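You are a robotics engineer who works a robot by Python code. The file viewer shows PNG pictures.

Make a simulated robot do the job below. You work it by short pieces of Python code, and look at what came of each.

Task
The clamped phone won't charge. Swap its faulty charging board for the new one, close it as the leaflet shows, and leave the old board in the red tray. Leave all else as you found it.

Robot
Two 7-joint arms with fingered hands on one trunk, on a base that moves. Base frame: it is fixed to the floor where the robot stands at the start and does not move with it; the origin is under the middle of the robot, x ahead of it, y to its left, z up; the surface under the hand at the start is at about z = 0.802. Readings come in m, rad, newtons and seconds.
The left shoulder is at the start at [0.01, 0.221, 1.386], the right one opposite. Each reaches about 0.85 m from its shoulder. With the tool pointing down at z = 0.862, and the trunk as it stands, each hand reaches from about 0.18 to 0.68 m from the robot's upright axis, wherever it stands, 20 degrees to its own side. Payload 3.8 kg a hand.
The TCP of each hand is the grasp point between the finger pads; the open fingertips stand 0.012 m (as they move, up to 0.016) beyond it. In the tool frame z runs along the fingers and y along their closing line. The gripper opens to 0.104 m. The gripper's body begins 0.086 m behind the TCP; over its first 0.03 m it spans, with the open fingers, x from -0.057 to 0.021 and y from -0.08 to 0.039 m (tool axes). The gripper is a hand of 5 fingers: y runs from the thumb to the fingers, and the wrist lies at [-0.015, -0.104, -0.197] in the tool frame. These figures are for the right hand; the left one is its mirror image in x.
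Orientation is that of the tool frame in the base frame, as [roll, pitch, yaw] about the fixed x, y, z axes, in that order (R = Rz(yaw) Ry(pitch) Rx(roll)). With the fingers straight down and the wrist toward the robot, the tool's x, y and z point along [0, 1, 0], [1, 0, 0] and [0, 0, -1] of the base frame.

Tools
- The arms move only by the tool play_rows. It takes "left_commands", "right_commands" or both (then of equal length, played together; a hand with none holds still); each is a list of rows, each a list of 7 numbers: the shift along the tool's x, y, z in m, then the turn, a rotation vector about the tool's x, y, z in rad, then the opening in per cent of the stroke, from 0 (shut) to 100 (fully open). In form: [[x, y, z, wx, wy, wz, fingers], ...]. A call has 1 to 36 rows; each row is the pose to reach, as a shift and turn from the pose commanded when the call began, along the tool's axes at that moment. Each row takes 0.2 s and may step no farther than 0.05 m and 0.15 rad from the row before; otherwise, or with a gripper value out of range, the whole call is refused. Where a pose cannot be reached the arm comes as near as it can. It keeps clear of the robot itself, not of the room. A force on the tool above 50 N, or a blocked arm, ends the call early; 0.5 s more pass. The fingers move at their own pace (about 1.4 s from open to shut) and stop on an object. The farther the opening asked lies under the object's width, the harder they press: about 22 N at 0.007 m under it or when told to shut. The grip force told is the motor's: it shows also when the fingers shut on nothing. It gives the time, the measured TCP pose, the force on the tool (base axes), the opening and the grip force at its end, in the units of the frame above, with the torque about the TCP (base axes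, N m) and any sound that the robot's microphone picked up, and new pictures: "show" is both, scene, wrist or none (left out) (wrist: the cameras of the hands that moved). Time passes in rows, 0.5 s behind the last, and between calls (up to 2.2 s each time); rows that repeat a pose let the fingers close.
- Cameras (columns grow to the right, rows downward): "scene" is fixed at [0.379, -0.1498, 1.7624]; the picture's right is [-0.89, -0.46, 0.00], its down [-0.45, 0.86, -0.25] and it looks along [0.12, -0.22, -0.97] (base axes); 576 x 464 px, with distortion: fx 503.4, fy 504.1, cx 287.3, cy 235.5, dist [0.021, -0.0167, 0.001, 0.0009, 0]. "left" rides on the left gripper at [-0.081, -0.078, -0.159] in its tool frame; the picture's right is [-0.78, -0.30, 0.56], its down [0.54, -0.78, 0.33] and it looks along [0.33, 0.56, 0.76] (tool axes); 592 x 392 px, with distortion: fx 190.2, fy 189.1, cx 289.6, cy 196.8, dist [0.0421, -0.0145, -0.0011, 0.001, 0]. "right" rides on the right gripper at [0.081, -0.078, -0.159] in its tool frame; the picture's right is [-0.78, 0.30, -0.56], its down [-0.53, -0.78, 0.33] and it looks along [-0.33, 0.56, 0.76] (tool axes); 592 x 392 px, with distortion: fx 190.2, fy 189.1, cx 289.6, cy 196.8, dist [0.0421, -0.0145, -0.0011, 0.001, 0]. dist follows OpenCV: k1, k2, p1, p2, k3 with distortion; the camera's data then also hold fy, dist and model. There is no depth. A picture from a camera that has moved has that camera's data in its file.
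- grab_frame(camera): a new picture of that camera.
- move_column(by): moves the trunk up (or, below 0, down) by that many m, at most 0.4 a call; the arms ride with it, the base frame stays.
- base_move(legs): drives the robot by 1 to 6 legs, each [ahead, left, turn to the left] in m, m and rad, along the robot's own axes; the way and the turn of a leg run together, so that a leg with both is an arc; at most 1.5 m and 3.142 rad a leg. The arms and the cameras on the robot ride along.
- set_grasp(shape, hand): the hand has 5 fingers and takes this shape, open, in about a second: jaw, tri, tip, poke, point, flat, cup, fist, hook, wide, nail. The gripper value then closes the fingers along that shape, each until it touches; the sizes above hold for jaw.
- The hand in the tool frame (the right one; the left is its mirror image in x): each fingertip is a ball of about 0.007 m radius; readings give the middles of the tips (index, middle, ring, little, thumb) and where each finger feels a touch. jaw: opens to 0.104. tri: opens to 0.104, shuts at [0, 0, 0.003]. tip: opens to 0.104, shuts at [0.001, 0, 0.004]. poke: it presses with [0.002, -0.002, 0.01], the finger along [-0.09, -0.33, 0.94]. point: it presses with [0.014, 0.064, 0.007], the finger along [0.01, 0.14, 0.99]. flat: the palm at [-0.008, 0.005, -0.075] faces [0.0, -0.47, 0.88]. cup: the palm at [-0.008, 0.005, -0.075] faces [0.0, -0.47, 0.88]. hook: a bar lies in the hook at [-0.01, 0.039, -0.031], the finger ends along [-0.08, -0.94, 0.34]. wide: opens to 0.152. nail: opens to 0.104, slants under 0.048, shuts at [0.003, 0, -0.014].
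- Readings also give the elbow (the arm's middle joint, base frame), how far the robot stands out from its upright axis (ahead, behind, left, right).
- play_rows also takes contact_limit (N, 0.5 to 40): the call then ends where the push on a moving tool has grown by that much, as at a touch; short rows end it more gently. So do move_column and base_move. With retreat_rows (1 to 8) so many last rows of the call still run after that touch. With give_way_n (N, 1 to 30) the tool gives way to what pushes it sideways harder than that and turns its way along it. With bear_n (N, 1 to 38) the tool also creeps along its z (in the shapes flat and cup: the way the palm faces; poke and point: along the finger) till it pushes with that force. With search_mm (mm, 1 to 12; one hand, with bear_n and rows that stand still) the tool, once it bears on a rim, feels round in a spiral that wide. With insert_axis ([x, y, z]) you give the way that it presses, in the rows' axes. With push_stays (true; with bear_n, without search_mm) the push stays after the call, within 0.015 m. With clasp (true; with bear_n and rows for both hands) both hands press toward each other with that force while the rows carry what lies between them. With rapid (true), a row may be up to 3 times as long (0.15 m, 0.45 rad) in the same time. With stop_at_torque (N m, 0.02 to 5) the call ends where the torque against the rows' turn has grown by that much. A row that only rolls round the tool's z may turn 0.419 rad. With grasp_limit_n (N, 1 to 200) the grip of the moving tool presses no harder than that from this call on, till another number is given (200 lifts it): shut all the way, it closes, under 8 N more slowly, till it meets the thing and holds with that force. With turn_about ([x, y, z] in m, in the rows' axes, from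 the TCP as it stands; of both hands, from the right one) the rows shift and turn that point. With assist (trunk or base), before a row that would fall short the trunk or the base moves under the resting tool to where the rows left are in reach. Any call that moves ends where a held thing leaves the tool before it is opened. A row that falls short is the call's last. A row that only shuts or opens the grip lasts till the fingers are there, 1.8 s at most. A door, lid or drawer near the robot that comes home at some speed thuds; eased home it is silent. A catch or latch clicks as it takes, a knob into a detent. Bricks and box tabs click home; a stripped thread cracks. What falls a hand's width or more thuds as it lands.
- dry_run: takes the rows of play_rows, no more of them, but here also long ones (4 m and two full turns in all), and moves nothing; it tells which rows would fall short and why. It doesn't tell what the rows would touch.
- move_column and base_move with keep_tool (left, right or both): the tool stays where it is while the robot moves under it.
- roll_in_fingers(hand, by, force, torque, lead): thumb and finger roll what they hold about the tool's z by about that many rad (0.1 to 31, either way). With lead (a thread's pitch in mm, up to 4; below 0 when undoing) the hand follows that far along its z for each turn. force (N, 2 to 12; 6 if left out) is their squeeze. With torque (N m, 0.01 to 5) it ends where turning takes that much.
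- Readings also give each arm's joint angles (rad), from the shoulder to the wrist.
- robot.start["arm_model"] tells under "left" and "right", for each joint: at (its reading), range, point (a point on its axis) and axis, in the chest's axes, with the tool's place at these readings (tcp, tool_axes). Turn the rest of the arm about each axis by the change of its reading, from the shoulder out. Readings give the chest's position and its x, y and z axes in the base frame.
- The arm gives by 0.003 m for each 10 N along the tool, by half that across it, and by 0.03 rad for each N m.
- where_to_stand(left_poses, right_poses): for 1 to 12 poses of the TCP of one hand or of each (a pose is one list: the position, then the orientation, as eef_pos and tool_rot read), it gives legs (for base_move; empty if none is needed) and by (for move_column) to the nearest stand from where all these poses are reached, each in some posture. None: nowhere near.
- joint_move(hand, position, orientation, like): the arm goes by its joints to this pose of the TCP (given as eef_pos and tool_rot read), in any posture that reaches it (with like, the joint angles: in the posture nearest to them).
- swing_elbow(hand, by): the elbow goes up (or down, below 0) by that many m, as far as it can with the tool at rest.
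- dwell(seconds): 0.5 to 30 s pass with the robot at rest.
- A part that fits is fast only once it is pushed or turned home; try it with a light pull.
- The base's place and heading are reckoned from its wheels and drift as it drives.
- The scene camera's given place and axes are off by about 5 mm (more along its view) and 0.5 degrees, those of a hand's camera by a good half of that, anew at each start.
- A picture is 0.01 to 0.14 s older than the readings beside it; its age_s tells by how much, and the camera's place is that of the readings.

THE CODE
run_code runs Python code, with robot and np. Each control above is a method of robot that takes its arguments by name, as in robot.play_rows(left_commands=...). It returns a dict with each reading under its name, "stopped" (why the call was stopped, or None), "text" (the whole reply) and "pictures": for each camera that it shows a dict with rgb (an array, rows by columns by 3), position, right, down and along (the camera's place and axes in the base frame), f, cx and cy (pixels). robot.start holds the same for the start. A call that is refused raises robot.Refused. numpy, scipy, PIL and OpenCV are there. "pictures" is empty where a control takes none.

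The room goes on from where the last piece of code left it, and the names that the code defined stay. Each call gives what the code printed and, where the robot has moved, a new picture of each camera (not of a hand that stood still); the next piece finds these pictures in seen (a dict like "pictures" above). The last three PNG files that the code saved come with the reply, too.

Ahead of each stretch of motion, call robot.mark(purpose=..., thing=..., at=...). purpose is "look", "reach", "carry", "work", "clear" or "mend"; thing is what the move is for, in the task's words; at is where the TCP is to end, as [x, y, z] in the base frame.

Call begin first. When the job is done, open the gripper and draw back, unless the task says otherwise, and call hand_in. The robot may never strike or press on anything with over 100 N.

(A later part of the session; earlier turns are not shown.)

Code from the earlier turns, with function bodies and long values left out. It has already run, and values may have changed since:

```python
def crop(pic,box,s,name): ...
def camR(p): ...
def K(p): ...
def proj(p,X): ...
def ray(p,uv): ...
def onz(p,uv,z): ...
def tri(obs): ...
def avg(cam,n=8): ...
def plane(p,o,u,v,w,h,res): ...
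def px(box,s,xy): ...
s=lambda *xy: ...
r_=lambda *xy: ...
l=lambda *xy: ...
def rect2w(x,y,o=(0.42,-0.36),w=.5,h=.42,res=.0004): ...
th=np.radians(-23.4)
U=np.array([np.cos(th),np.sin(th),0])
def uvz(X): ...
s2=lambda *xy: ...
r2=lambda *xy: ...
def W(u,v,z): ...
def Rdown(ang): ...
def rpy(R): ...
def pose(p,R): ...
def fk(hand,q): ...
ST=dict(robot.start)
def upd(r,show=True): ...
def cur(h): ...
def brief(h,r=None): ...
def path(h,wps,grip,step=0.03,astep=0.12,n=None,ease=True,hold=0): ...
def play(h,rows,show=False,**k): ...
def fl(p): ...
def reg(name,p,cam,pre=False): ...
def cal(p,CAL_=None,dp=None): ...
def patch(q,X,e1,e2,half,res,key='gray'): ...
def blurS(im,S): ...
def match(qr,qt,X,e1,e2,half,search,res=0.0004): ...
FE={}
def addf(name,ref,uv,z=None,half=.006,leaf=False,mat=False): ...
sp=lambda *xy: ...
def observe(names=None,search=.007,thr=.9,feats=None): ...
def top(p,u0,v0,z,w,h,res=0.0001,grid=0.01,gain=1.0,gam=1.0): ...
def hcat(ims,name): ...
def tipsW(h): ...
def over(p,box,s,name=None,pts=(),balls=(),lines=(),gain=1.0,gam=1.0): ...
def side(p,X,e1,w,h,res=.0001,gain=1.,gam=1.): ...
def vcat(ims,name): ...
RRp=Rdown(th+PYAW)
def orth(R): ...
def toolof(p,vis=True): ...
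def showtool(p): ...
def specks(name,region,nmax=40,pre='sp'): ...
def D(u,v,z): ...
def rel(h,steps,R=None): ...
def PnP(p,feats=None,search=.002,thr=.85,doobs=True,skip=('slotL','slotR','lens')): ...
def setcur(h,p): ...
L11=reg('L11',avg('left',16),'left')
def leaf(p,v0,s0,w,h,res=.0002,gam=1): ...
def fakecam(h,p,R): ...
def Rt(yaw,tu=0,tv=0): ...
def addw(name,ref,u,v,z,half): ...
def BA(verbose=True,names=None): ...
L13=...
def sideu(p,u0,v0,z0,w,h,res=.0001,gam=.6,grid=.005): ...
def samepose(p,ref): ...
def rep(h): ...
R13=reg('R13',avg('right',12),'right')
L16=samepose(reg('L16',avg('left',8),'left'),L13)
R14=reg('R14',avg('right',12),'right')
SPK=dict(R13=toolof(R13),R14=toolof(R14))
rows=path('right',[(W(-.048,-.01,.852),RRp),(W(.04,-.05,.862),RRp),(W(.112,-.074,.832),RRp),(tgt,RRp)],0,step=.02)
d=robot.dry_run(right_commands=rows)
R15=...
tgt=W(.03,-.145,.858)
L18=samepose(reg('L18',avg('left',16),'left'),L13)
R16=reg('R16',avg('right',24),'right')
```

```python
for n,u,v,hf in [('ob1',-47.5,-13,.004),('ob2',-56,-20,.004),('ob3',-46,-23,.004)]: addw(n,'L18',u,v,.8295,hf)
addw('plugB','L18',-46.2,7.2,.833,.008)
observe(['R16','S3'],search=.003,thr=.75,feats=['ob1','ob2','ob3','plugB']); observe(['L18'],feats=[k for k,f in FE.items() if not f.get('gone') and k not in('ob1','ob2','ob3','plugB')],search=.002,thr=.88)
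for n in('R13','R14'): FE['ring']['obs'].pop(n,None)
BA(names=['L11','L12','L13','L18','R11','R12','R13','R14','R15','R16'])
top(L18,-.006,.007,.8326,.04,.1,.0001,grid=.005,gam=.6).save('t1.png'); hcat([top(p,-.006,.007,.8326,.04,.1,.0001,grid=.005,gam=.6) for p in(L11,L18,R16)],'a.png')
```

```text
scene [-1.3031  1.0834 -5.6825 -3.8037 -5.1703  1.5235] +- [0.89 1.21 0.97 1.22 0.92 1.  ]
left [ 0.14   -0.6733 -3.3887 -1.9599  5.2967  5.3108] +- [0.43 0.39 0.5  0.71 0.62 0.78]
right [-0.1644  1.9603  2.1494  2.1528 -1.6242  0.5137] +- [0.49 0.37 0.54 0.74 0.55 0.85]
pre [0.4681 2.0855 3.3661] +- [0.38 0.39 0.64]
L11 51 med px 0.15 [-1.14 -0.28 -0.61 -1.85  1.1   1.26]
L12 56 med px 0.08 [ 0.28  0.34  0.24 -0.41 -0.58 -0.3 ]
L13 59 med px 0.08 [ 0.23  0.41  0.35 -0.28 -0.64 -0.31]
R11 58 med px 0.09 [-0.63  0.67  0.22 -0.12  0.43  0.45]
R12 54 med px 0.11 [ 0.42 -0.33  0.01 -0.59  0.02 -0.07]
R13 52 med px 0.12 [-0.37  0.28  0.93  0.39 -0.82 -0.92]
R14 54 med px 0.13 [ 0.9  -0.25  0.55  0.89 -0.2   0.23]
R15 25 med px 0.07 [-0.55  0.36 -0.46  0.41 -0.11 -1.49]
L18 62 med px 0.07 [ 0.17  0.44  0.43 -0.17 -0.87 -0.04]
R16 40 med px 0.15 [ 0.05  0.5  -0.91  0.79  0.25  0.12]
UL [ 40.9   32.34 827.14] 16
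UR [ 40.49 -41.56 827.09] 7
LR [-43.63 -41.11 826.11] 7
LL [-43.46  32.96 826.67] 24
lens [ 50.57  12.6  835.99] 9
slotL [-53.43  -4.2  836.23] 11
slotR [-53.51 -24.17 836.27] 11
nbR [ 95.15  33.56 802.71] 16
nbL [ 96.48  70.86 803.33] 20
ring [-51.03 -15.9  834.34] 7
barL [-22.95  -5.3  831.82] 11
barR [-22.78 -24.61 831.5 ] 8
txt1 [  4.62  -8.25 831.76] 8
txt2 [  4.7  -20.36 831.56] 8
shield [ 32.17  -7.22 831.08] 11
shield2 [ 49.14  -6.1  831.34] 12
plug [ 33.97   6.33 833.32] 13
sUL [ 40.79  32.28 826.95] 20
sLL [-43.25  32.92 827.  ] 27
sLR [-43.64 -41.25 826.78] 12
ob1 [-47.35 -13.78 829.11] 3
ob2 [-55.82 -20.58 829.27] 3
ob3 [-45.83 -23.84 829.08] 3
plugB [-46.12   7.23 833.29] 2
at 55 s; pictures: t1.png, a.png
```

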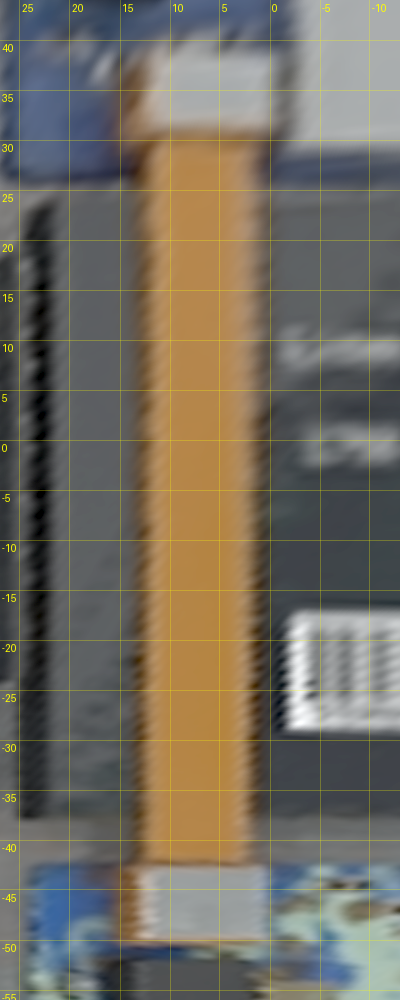

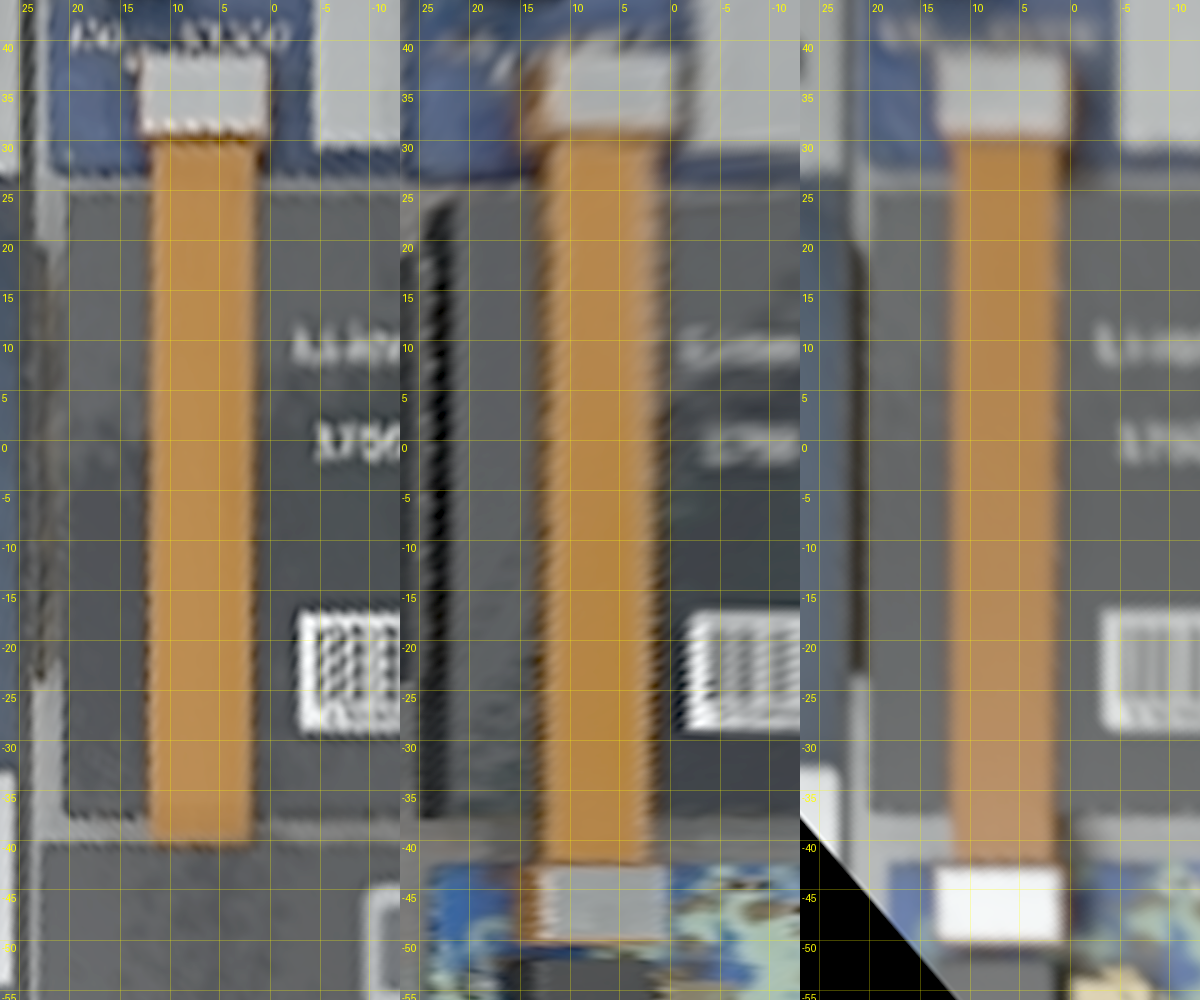

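```python
setcur('left',L18)
PYAW=np.radians(-0.5); RLp=Rdown(th-np.pi/2+PYAW); RRp=Rdown(th+PYAW)
tgt=W(-.0028,.0068,.833)
rows=path('left',[(W(.02,.022,.856),Rt(-85,3,-2)),(tgt,RLp)],(20,14),step=.02)
d=robot.dry_run(left_commands=rows); print(len(rows),d['text'][:100])
if d['text'].startswith('every row'):
    robot.mark(purpose='reach',thing='flex cable',at=fl(tgt))
    r=play('left',rows); rep('left')
    L19=reg('L19',avg('left',12),'left'); R17=samepose(reg('R17',avg('right',16),'right'),R16); PnP(L19,skip=()); setcur('left',L19)
    print(uvz(tipsW('left'))[[0,4]]*1e3)
    over(L19,(230,160,390,300),7,'a.png',gam=.6,balls=tipsW('left')[[0,4]])
    over(R17,(0,90,220,310),5,'b.png',gam=.6,balls=tipsW('left')[[0,4]])
```

```text
10 every row is in reach
left fingertips at the last pose, as now bent (base frame): [[0.458, -0.296, 0
left uvz [-0.0014  0.0066  0.833 ] yaw -90.44 z-axis(u,v) 0.0010 -0.0016 F [-0.4, 0.7, -0.3] w 0.016 gf 0.0 elbow [-0.1014  0.4199  1.0434] stop None
 tips [[-3.3, 15.2, -13.0], [-2.7, -14.7, -14.8]] touch None mean F None M [-0.01, -0.02, -0.01] []
L19 57 feats, med px 0.15 [-0.64 -0.27 -1.55 -0.42  1.55  1.5 ]
L19 raw [ -2.1879   7.2292 835.0169] yaw -90.56 z(u,v) 0.0040 -0.0012
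L19 vis [ -2.7565   6.6912 833.4399] yaw -90.47 z(u,v) 0.0028 -0.0021
[[ -6.2183  -8.453  846.4628]
 [ -5.3762  21.4448 848.2009]]
at 57 s; pictures: scene, left, a.png, b.png
```

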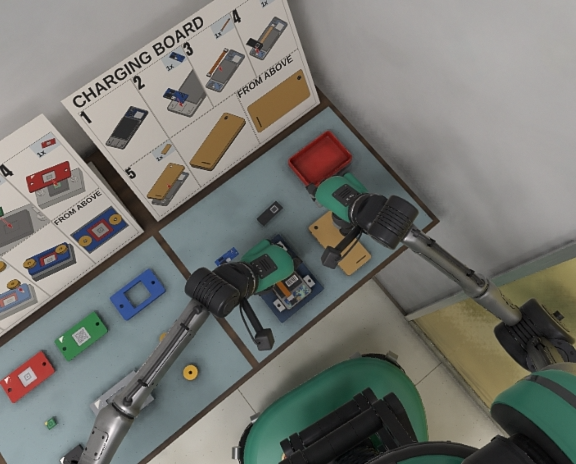

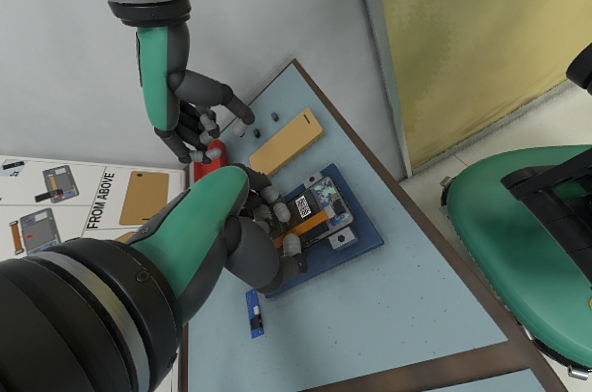

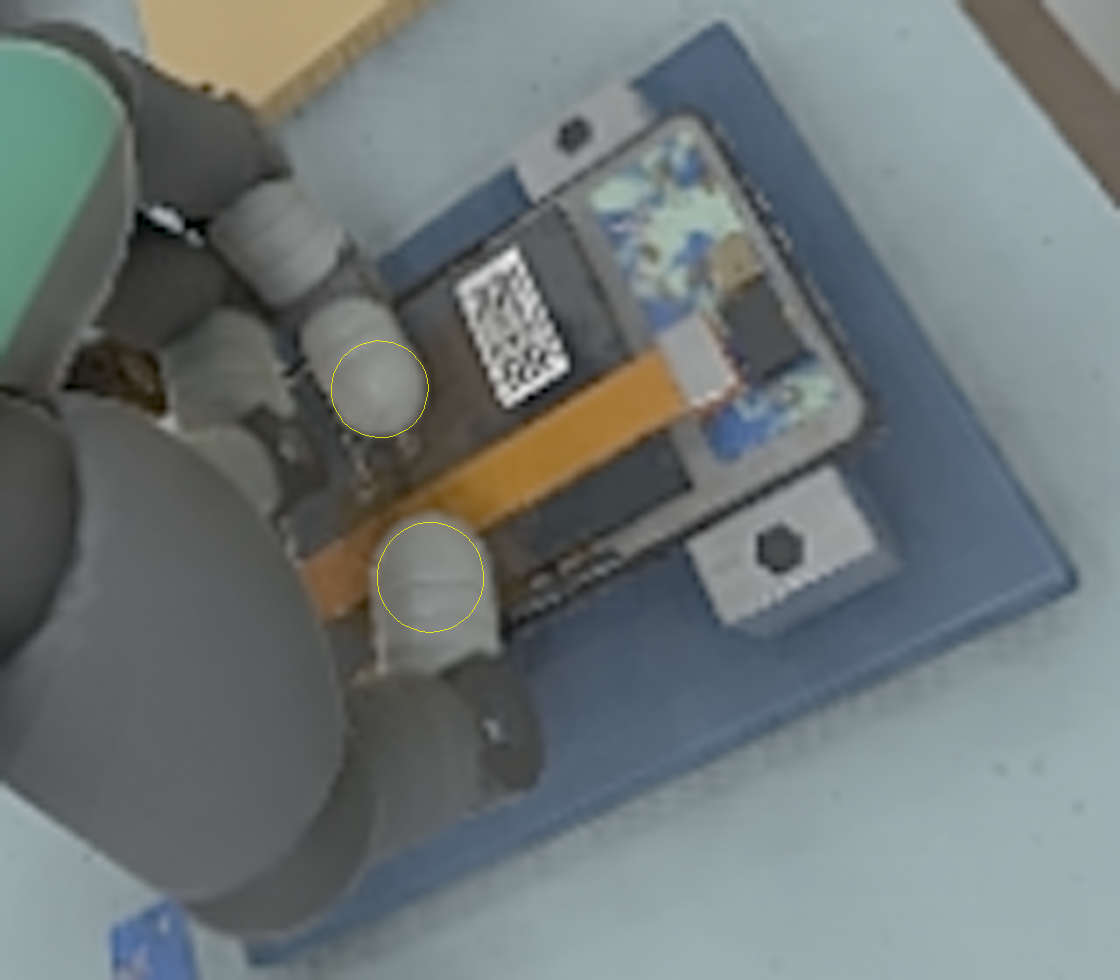

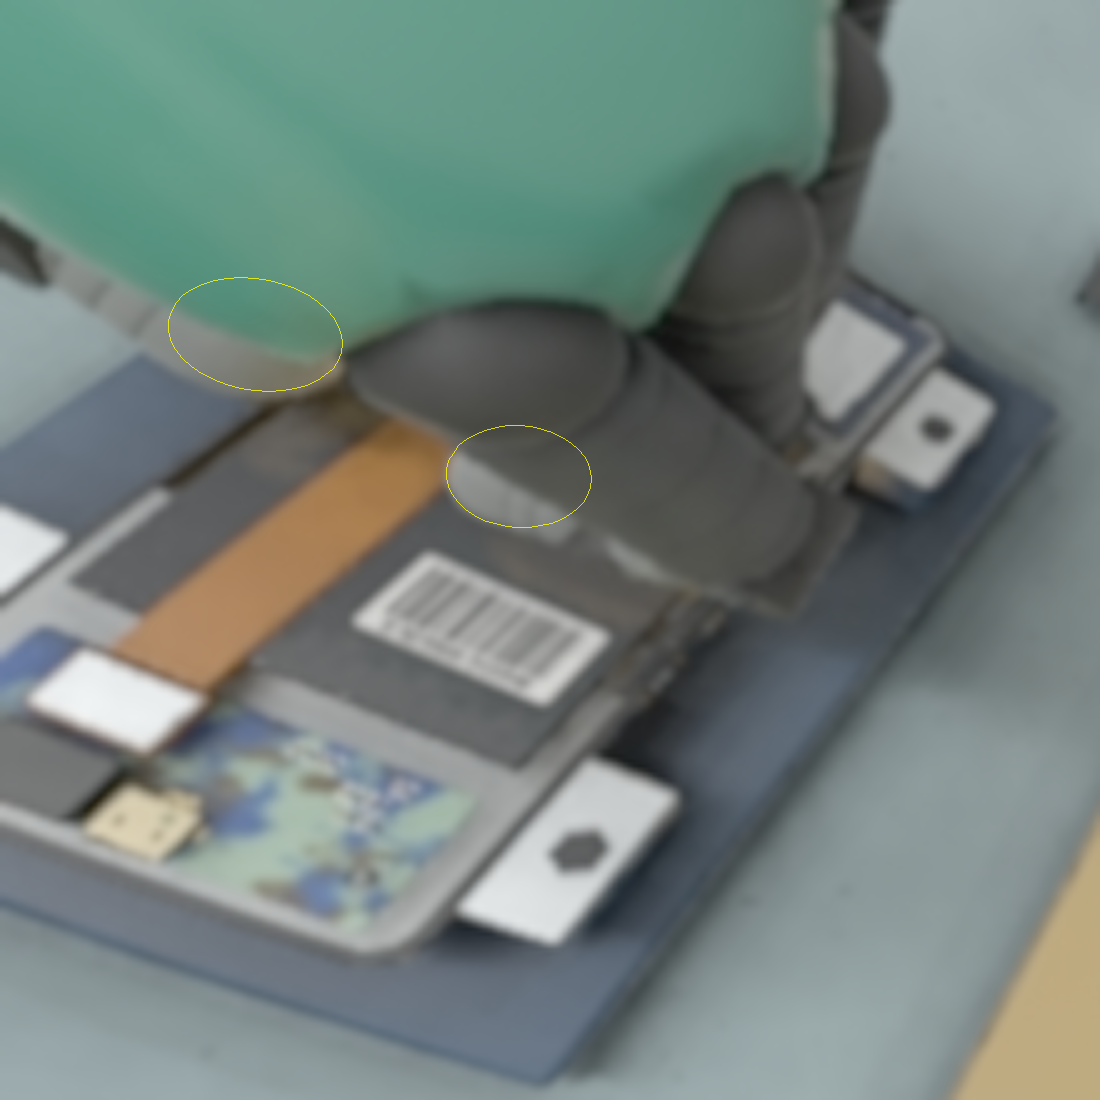

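```python
robot.mark(purpose='reach',thing='flex cable',at=fl(W(-.0028,.0068,.8245)))
r=play('left',rel('left',[(0,.15,-z,14) for z in (3,5.5,7,8,9,10,11,12,13)]),contact_limit=2.5); rep('left')
L20=reg('L20',avg('left',8),'left'); PnP(L20,skip=()); setcur('left',L20)
over(L20,(250,180,370,280),9,'a.png',gam=.6,balls=tipsW('left')[[0,4]])
```

```text
left uvz [-0.0026  0.0057  0.8249] yaw -90.44 z-axis(u,v) 0.0020 -0.0036 F [0.4, -0.5, 1.0] w 0.0163 gf 0.0 elbow [-0.1056  0.42    1.0412] stop stopped in row 8 (left hand): the force on the tool changed by as much as was asked; the commanded pose now lies on the row's line, as far along as the tool got
 tips [[-2.6, 14.4, -13.9], [-2.7, -14.7, -14.8]] touch [[-0.0064, 0.0146, -0.0075], None, None, None, None] mean F None M [0.01, 0.01, -0.01] []
L20 76 feats, med px 0.14 [-0.45 -0.81 -0.41 -1.25 -0.71  0.9 ]
L20 raw [ -2.9735   7.5129 825.245 ] yaw -90.44 z(u,v) 0.0021 -0.0034
L20 vis [ -2.8077   6.5296 825.0001] yaw -90.39 z(u,v) 0.0033 -0.0043
at 59 s; pictures: scene, left, a.png
```

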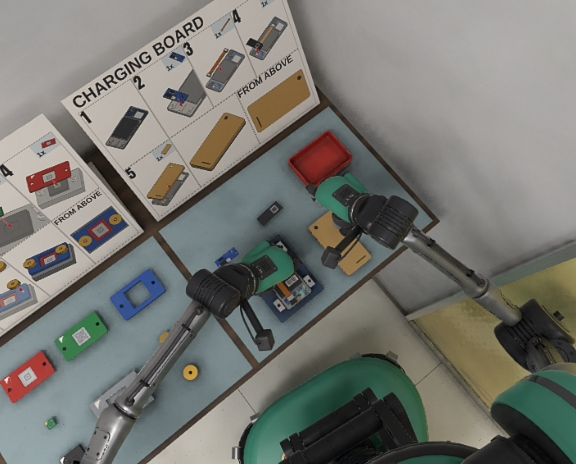

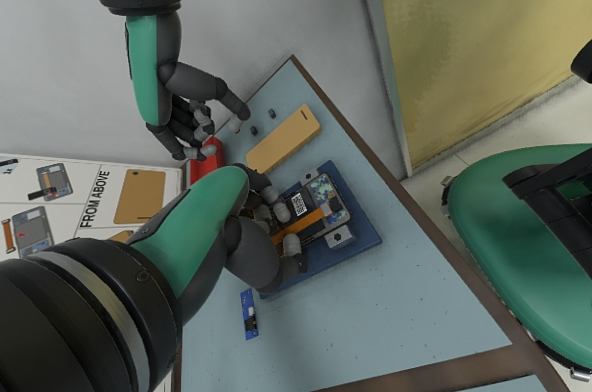

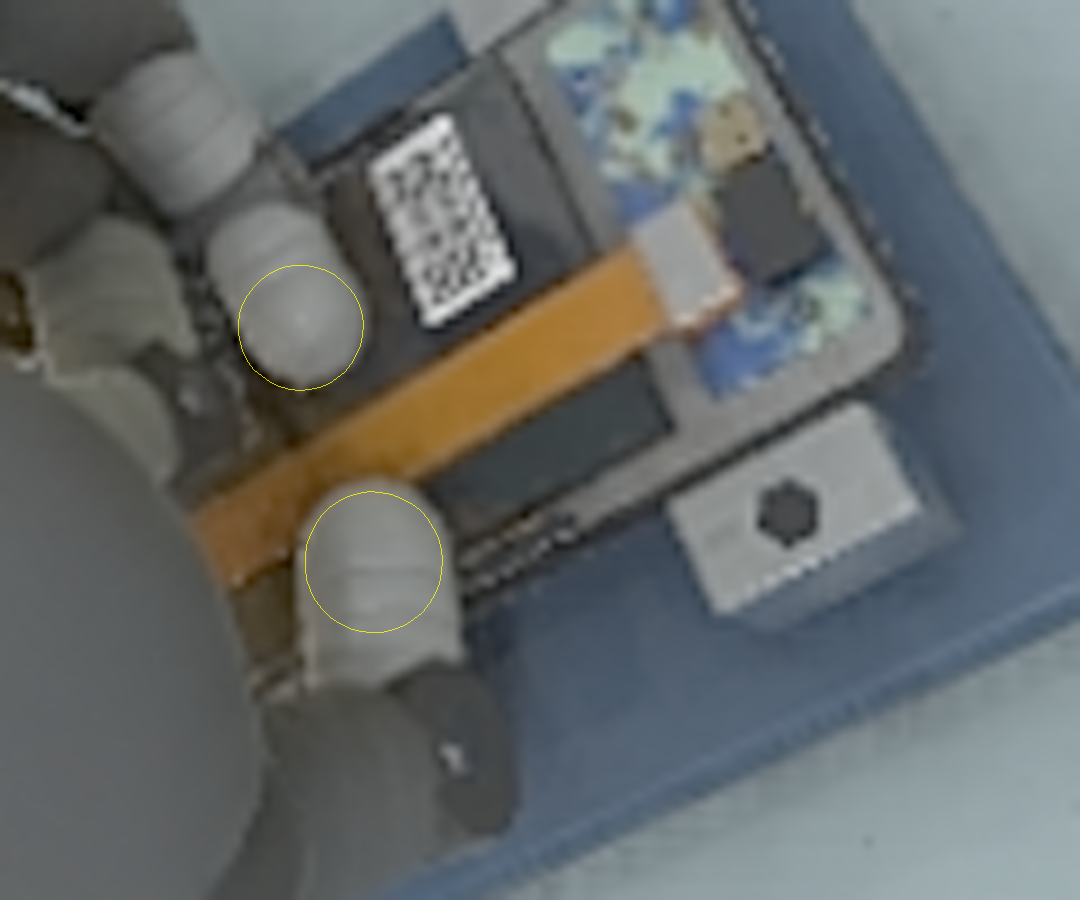

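```python
r=play('left',rel('left',[(0,0,0,14)]*3),bear_n=3); rep('left')
r=play('left',rel('left',[(0,0,0,0)]*4),bear_n=3,grasp_limit_n=6); rep('left')
L21=reg('L21',avg('left',12),'left'); PnP(L21,skip=()); setcur('left',L21); R18=samepose(reg('R18',avg('right',16),'right'),R16)
over(L21,(250,180,370,280),9,'a.png',gam=.6)
over(R18,(0,90,220,310),5,'b.png',gam=.6)
```

```text
left uvz [-0.0028  0.0054  0.8254] yaw -90.44 z-axis(u,v) 0.0040 -0.0036 F [0.7, -1.1, 2.5] w 0.0142 gf 0.1 elbow [-0.1056  0.42    1.0412] stop None
 tips [[-3.1, 13.6, -13.2], [-2.7, -14.7, -14.8]] touch [[-0.006, 0.011, -0.0063], None, None, None, None] mean F [-0.13, -0.48, 2.28] M [-0.02, 0.0, 0.06] []
left uvz [-0.0034  0.0056  0.8238] yaw -90.44 z-axis(u,v) 0.0040 -0.0016 F [-1.4, -2.9, 1.1] w 0.0024 gf 5.2 elbow [-0.104   0.4182  1.0414] stop None
 tips [[-4.1, 8.2, -14.3], [-2.6, -5.3, -16.2]] touch [[-0.006, 0.0051, -0.0072], None, None, None, None] mean F [-1.02, -1.86, 2.43] M [0.03, 0.03, 0.05] []
L21 76 feats, med px 0.15 [ 0.54 -0.53 -0.15 -0.38  0.92  0.69]
L21 raw [ -4.2574   5.816  824.9971] yaw -90.42 z(u,v) 0.0046 -0.0028
L21 vis [ -3.6036   5.4862 824.8464] yaw -90.38 z(u,v) 0.0039 -0.0035
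at 62 s; pictures: scene, left, a.png, b.png
```

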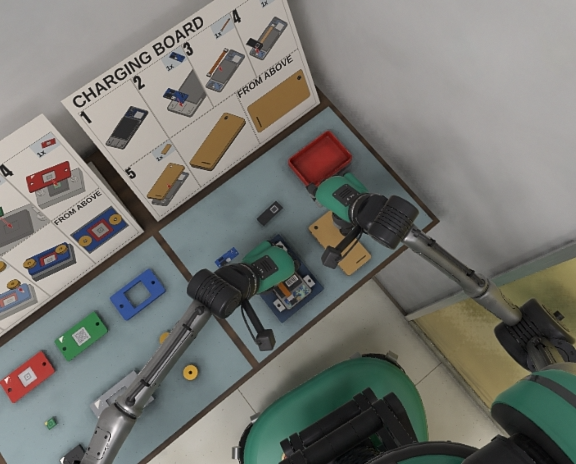

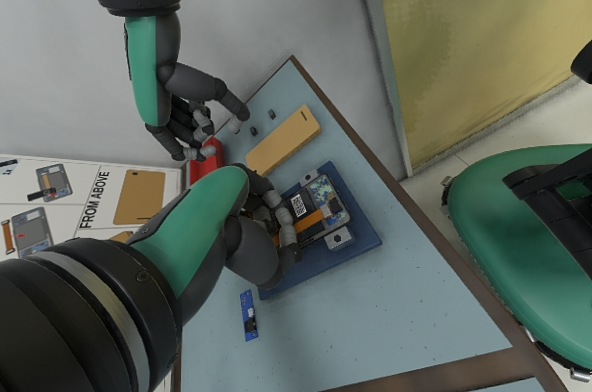

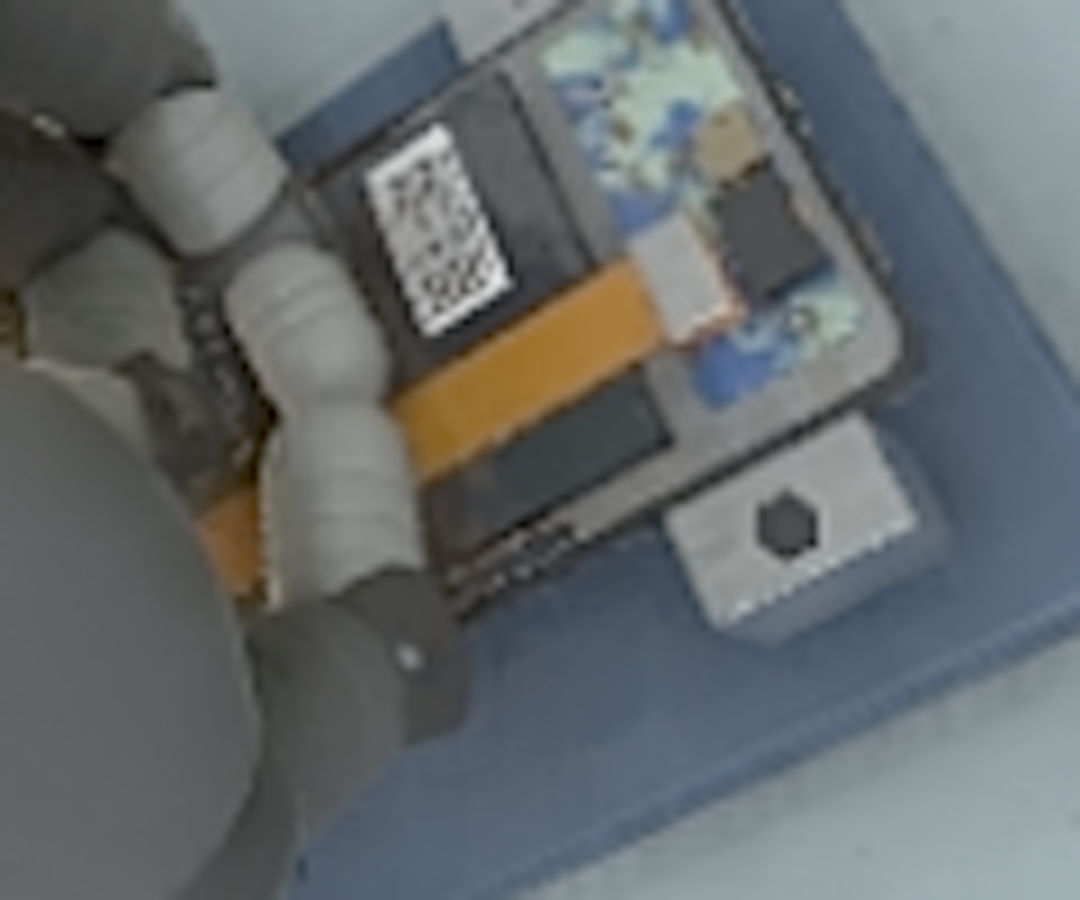

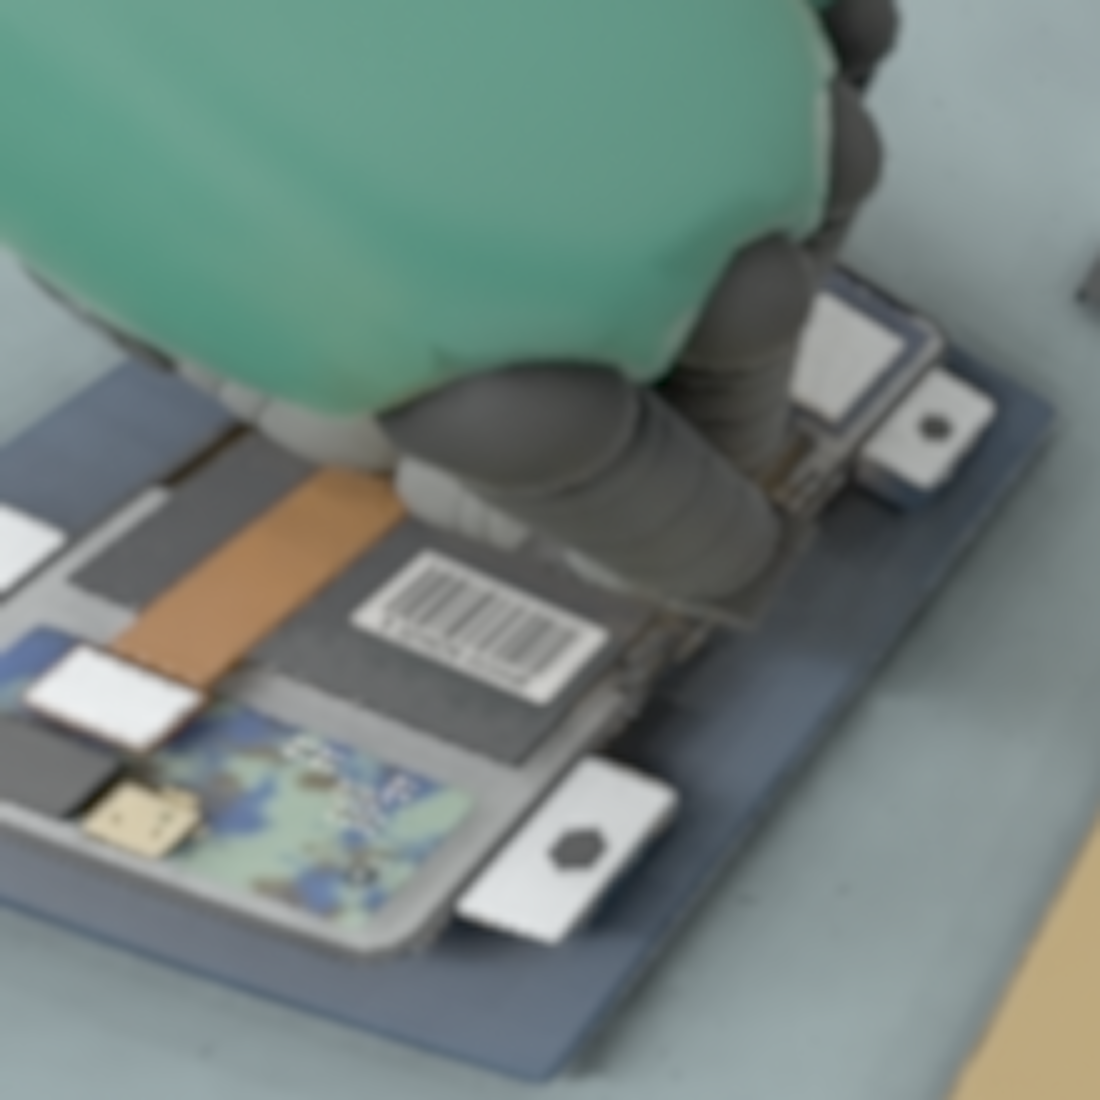

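```python
RF=Rt(-90.5,0,-6)
ST['left_eef_pos']=list(W(-.0028,.00655,.8243)); ST['left_tool_rot']=list(rpy(toolof(L20)[1]))
tgt=W(-.0023,.0061,.8275)
robot.mark(purpose='mend',thing='flex cable: level both nails and grip anew',at=fl(tgt))
r=play('left',path('left',[(tgt,RF)],10,n=4,hold=1)); rep('left')
L22=reg('L22',avg('left',12),'left'); PnP(L22,skip=()); setcur('left',L22); print(uvz(tipsW('left'))[[0,4]]*1e3)
over(L22,(250,180,370,280),9,'a.png',gam=.6,balls=tipsW('left')[[0,4]])
```

```text
left uvz [-0.0028  0.0062  0.8257] yaw -90.72 z-axis(u,v) -0.0012 -0.0944 F [0.0, -0.1, -0.2] w 0.0115 gf 0.1 elbow [-0.1113  0.4318  1.0334] stop None
 tips [[-2.7, 13.3, -13.7], [-2.6, -14.1, -14.1]] touch None mean F None M [-0.01, -0.01, 0.01] []
L22 73 feats, med px 0.16 [ 0.36 -0.24 -0.16 -0.53 -1.03  0.15]
L22 raw [ -3.9512   6.3621 826.4922] yaw -90.61 z(u,v) -0.0017 -0.0973
L22 vis [ -3.3332   6.2837 826.4386] yaw -90.61 z(u,v) -0.0005 -0.0974
[[ -6.1666  -5.5901 841.3669]
 [ -5.7768  21.7161 839.0975]]
at 64 s; pictures: scene, left, a.png
```

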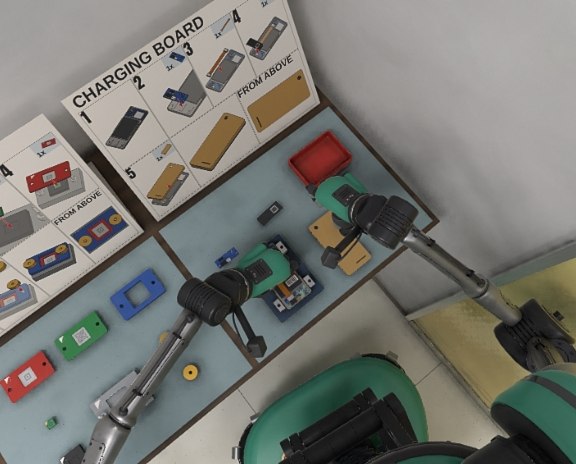

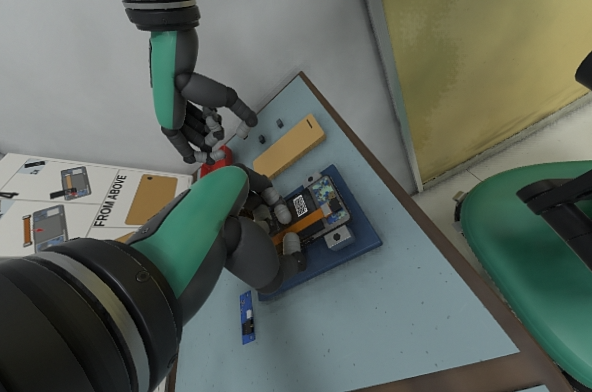

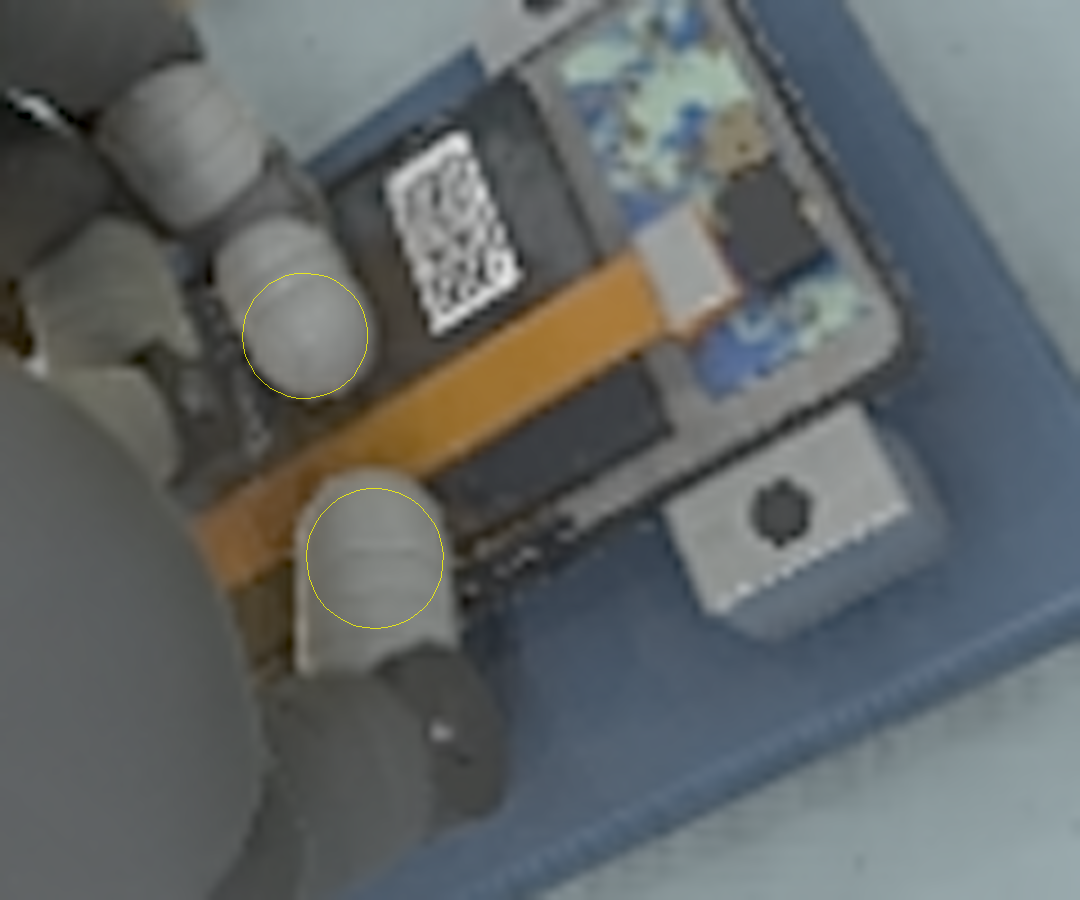

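```python
r=play('left',rel('left',[(0,0,0,10)]*5),bear_n=3); rep('left')
L23=reg('L23',avg('left',8),'left'); PnP(L23,skip=()); setcur('left',L23); print(uvz(tipsW('left'))[[0,4]]*1e3)
```

```text
left uvz [-0.0017  0.0065  0.8253] yaw -90.72 z-axis(u,v) -0.0012 -0.0944 F [-0.1, 1.7, 3.4] w 0.0115 gf 0.1 elbow [-0.1122  0.4322  1.0342] stop None
 tips [[-2.7, 13.3, -13.7], [-2.3, -13.5, -15.1]] touch [None, None, None, None, [-0.0019, -0.0143, -0.0078]] mean F [0.3, 0.85, 2.74] M [0.07, 0.0, 0.05] []
L23 68 feats, med px 0.15 [ 0.23 -0.58 -1.19 -0.33 -1.16 -0.47]
L23 raw [ -3.524    6.2807 826.7109] yaw -90.56 z(u,v) -0.0008 -0.0968
L23 vis [ -2.9409   5.8283 825.6004] yaw -90.59 z(u,v) 0.0004 -0.0966
[[ -5.783   -6.0575 840.5174]
 [ -5.1073  20.7468 839.3224]]
at 65 s; pictures: scene
```

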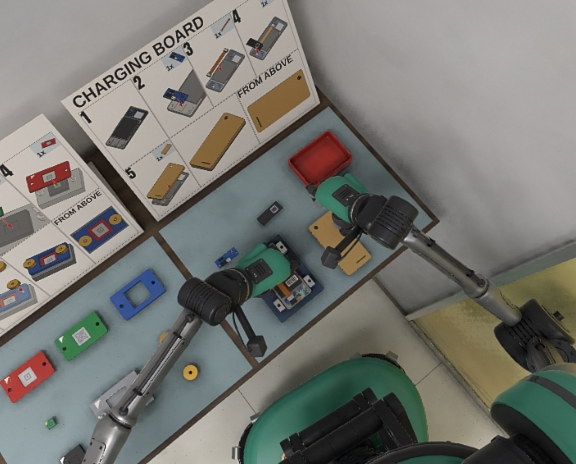

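```python
R=cur('left')[1]; w=R.T@(U*np.radians(2.6))
rows=[[0,0,0]+[float(x) for x in w*f]+[10] for f in (.5,1,1,1,1)]
r=play('left',rows,bear_n=3.5,turn_about=[-.003,0,-.0075]); rep('left')
L24=reg('L24',avg('left',8),'left'); PnP(L24,skip=()); setcur('left',L24); print(uvz(tipsW('left'))[[0,4]]*1e3)
```

```text
left uvz [-0.0027  0.0058  0.8244] yaw -90.71 z-axis(u,v) -0.0056 -0.0505 F [-0.2, -0.3, 3.1] w 0.0111 gf 0.0 elbow [-0.1121  0.4256  1.037 ] stop None
 tips [[-2.7, 13.3, -13.7], [-2.4, -11.2, -14.9]] touch [None, None, None, None, [-0.0023, -0.0129, -0.0075]] mean F [0.21, 0.05, 2.57] M [0.04, -0.02, -0.04] []
L24 71 feats, med px 0.15 [-0.83 -0.15 -0.48  1.47  0.16  1.77]
L24 raw [ -2.4549   6.6925 825.9615] yaw -90.72 z(u,v) -0.0042 -0.0551
L24 vis [ -3.1201   6.5734 825.3059] yaw -90.61 z(u,v) -0.0048 -0.0538
[[ -5.8963  -5.9399 839.7134]
 [ -5.3285  18.5844 839.5911]]
at 66 s; pictures: scene
```

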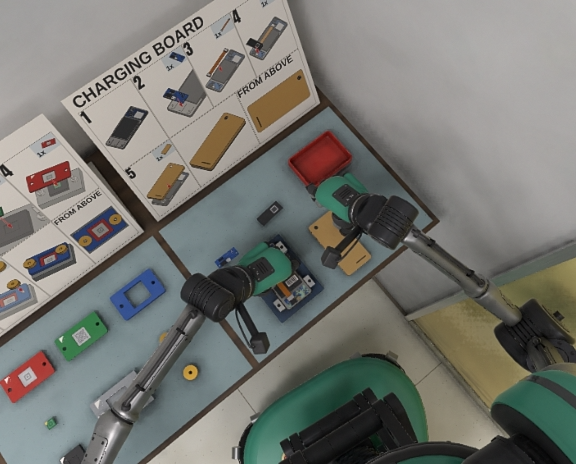

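```python
r=play('left',rel('left',[(0,0,0,0)]*4),bear_n=3.5,grasp_limit_n=6); rep('left')
L25=reg('L25',avg('left',12),'left'); PnP(L25,skip=()); setcur('left',L25); print(uvz(tipsW('left'))[[0,4]]*1e3); R19=samepose(reg('R19',avg('right',16),'right'),R16)
over(L25,(250,180,370,280),9,'a.png',gam=.6)
over(R19,(0,90,220,310),5,'b.png',gam=.6)
```

```text
left uvz [-0.0016  0.0049  0.8237] yaw -90.64 z-axis(u,v) -0.0076 -0.0525 F [0.1, -3.3, 2.9] w 0.0065 gf 4.8 elbow [-0.1085  0.425   1.0388] stop None
 tips [[-4.2, 8.7, -13.5], [-3.4, -12.1, -15.8]] touch [[-0.0049, 0.0036, -0.0072], None, None, None, [0.0007, -0.0074, -0.0079]] mean F [0.06, -1.51, 2.53] M [0.02, -0.02, 0.04] []
L25 62 feats, med px 0.15 [ 1.39 -1.3  -0.94 -0.79  0.02 -0.33]
L25 raw [ -4.6232   6.503  825.4368] yaw -90.54 z(u,v) -0.0045 -0.0541
L25 vis [ -2.8121   5.719  824.5896] yaw -90.56 z(u,v) -0.0042 -0.0548
[[ -7.0402  -2.1853 838.5619]
 [ -6.0272  18.7005 839.7142]]
at 68 s; pictures: scene, left, a.png, b.png
```

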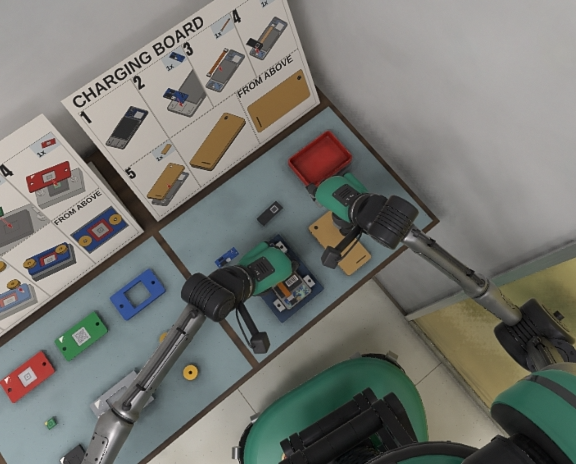

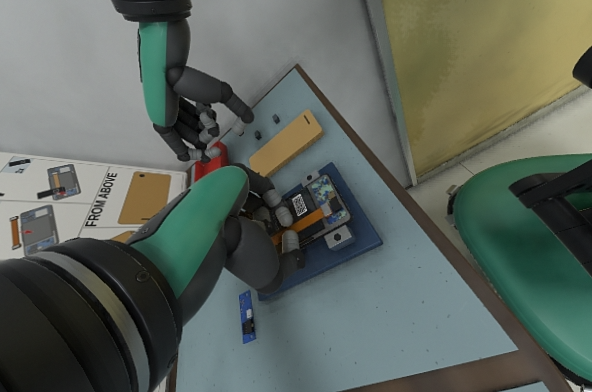

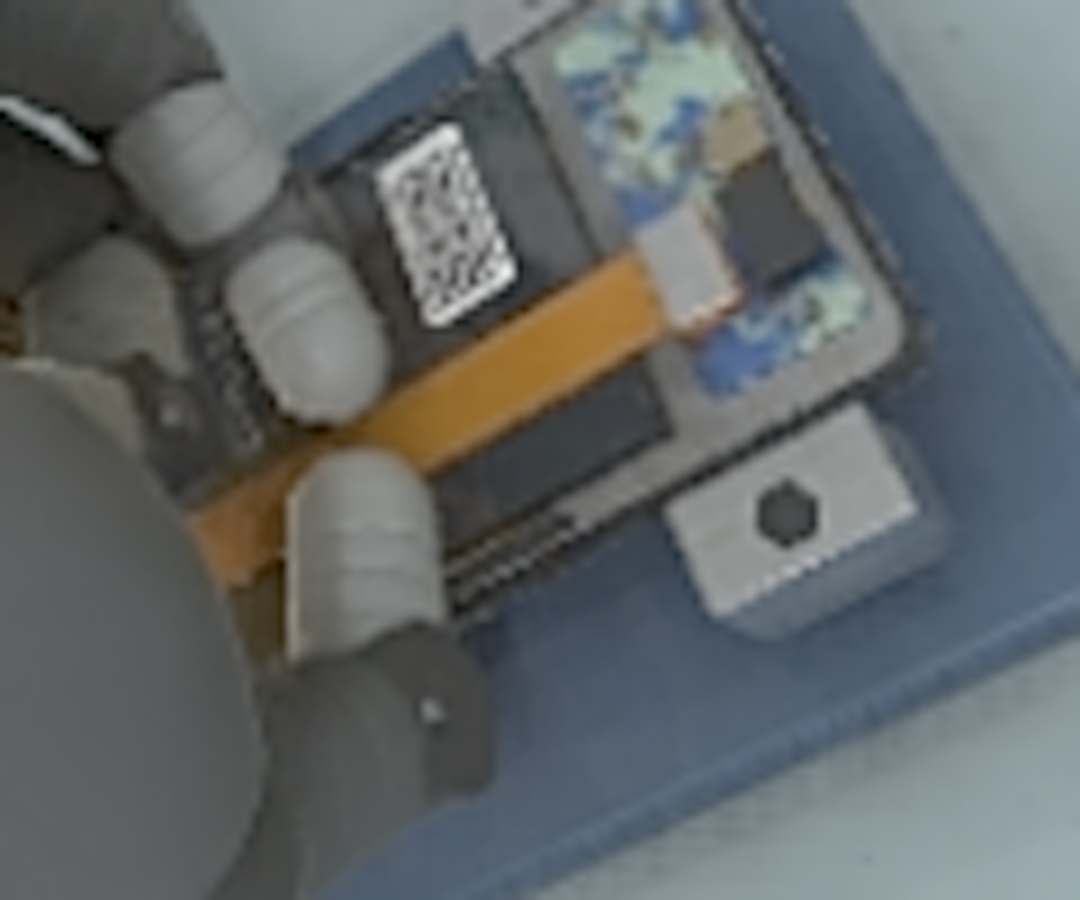

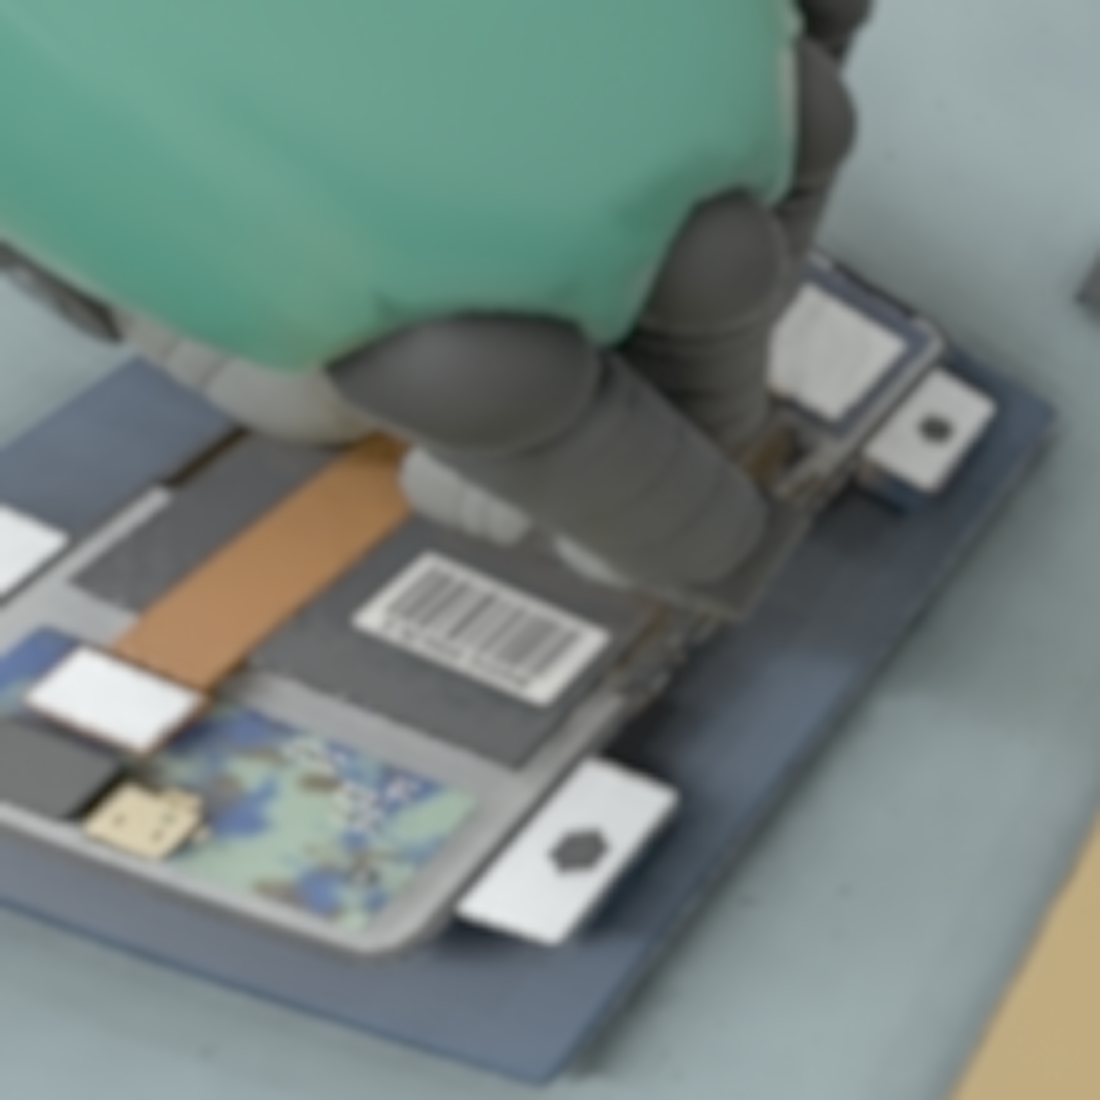

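```python
robot.mark(purpose='work',thing='flex cable: unplug it',at=fl(W(-.003,.0065,.831)))
r=play('left',rel('left',[(0,v,z,0) for v,z in ((.4,.7),(.7,1.4),(.7,2.1),(.7,2.8),(.7,3.6),(.7,4.5),(.7,5.5),(.7,7))]),contact_limit=14); rep('left')
L26=reg('L26',avg('left',12),'left'); PnP(L26,skip=('plug','plugB')); setcur('left',L26); R20=samepose(reg('R20',avg('right',16),'right'),R16)
over(L26,(250,180,370,280),9,'a.png',gam=.6)
over(R20,(0,90,220,310),5,'b.png',gam=.6)
```

```text
left uvz [-0.0024  0.0073  0.8244] yaw -90.64 z-axis(u,v) -0.0076 -0.0525 F [-0.1, -1.2, 3.5] w 0.0 gf 4.3 elbow [-0.1075  0.4284  1.0378] stop stopped in row 6 (left hand): the held thing left the tool; the commanded pose is now the measured one
 tips [[-4.1, 5.1, -13.4], [-2.1, -6.7, -15.8]] touch [[-0.0062, 0.0002, -0.0104], None, None, None, None] mean F None M [0.0, 0.02, 0.0] []
L26 59 feats, med px 0.16 [ 0.2  -0.15 -1.28 -0.07 -1.43  1.84]
L26 raw [ -3.3116   7.1977 827.2369] yaw -90.74 z(u,v) -0.0060 -0.0564
L26 vis [ -2.6903   7.3666 826.0148] yaw -90.64 z(u,v) -0.0045 -0.0559
at 69 s; pictures: scene, left, a.png, b.png
```

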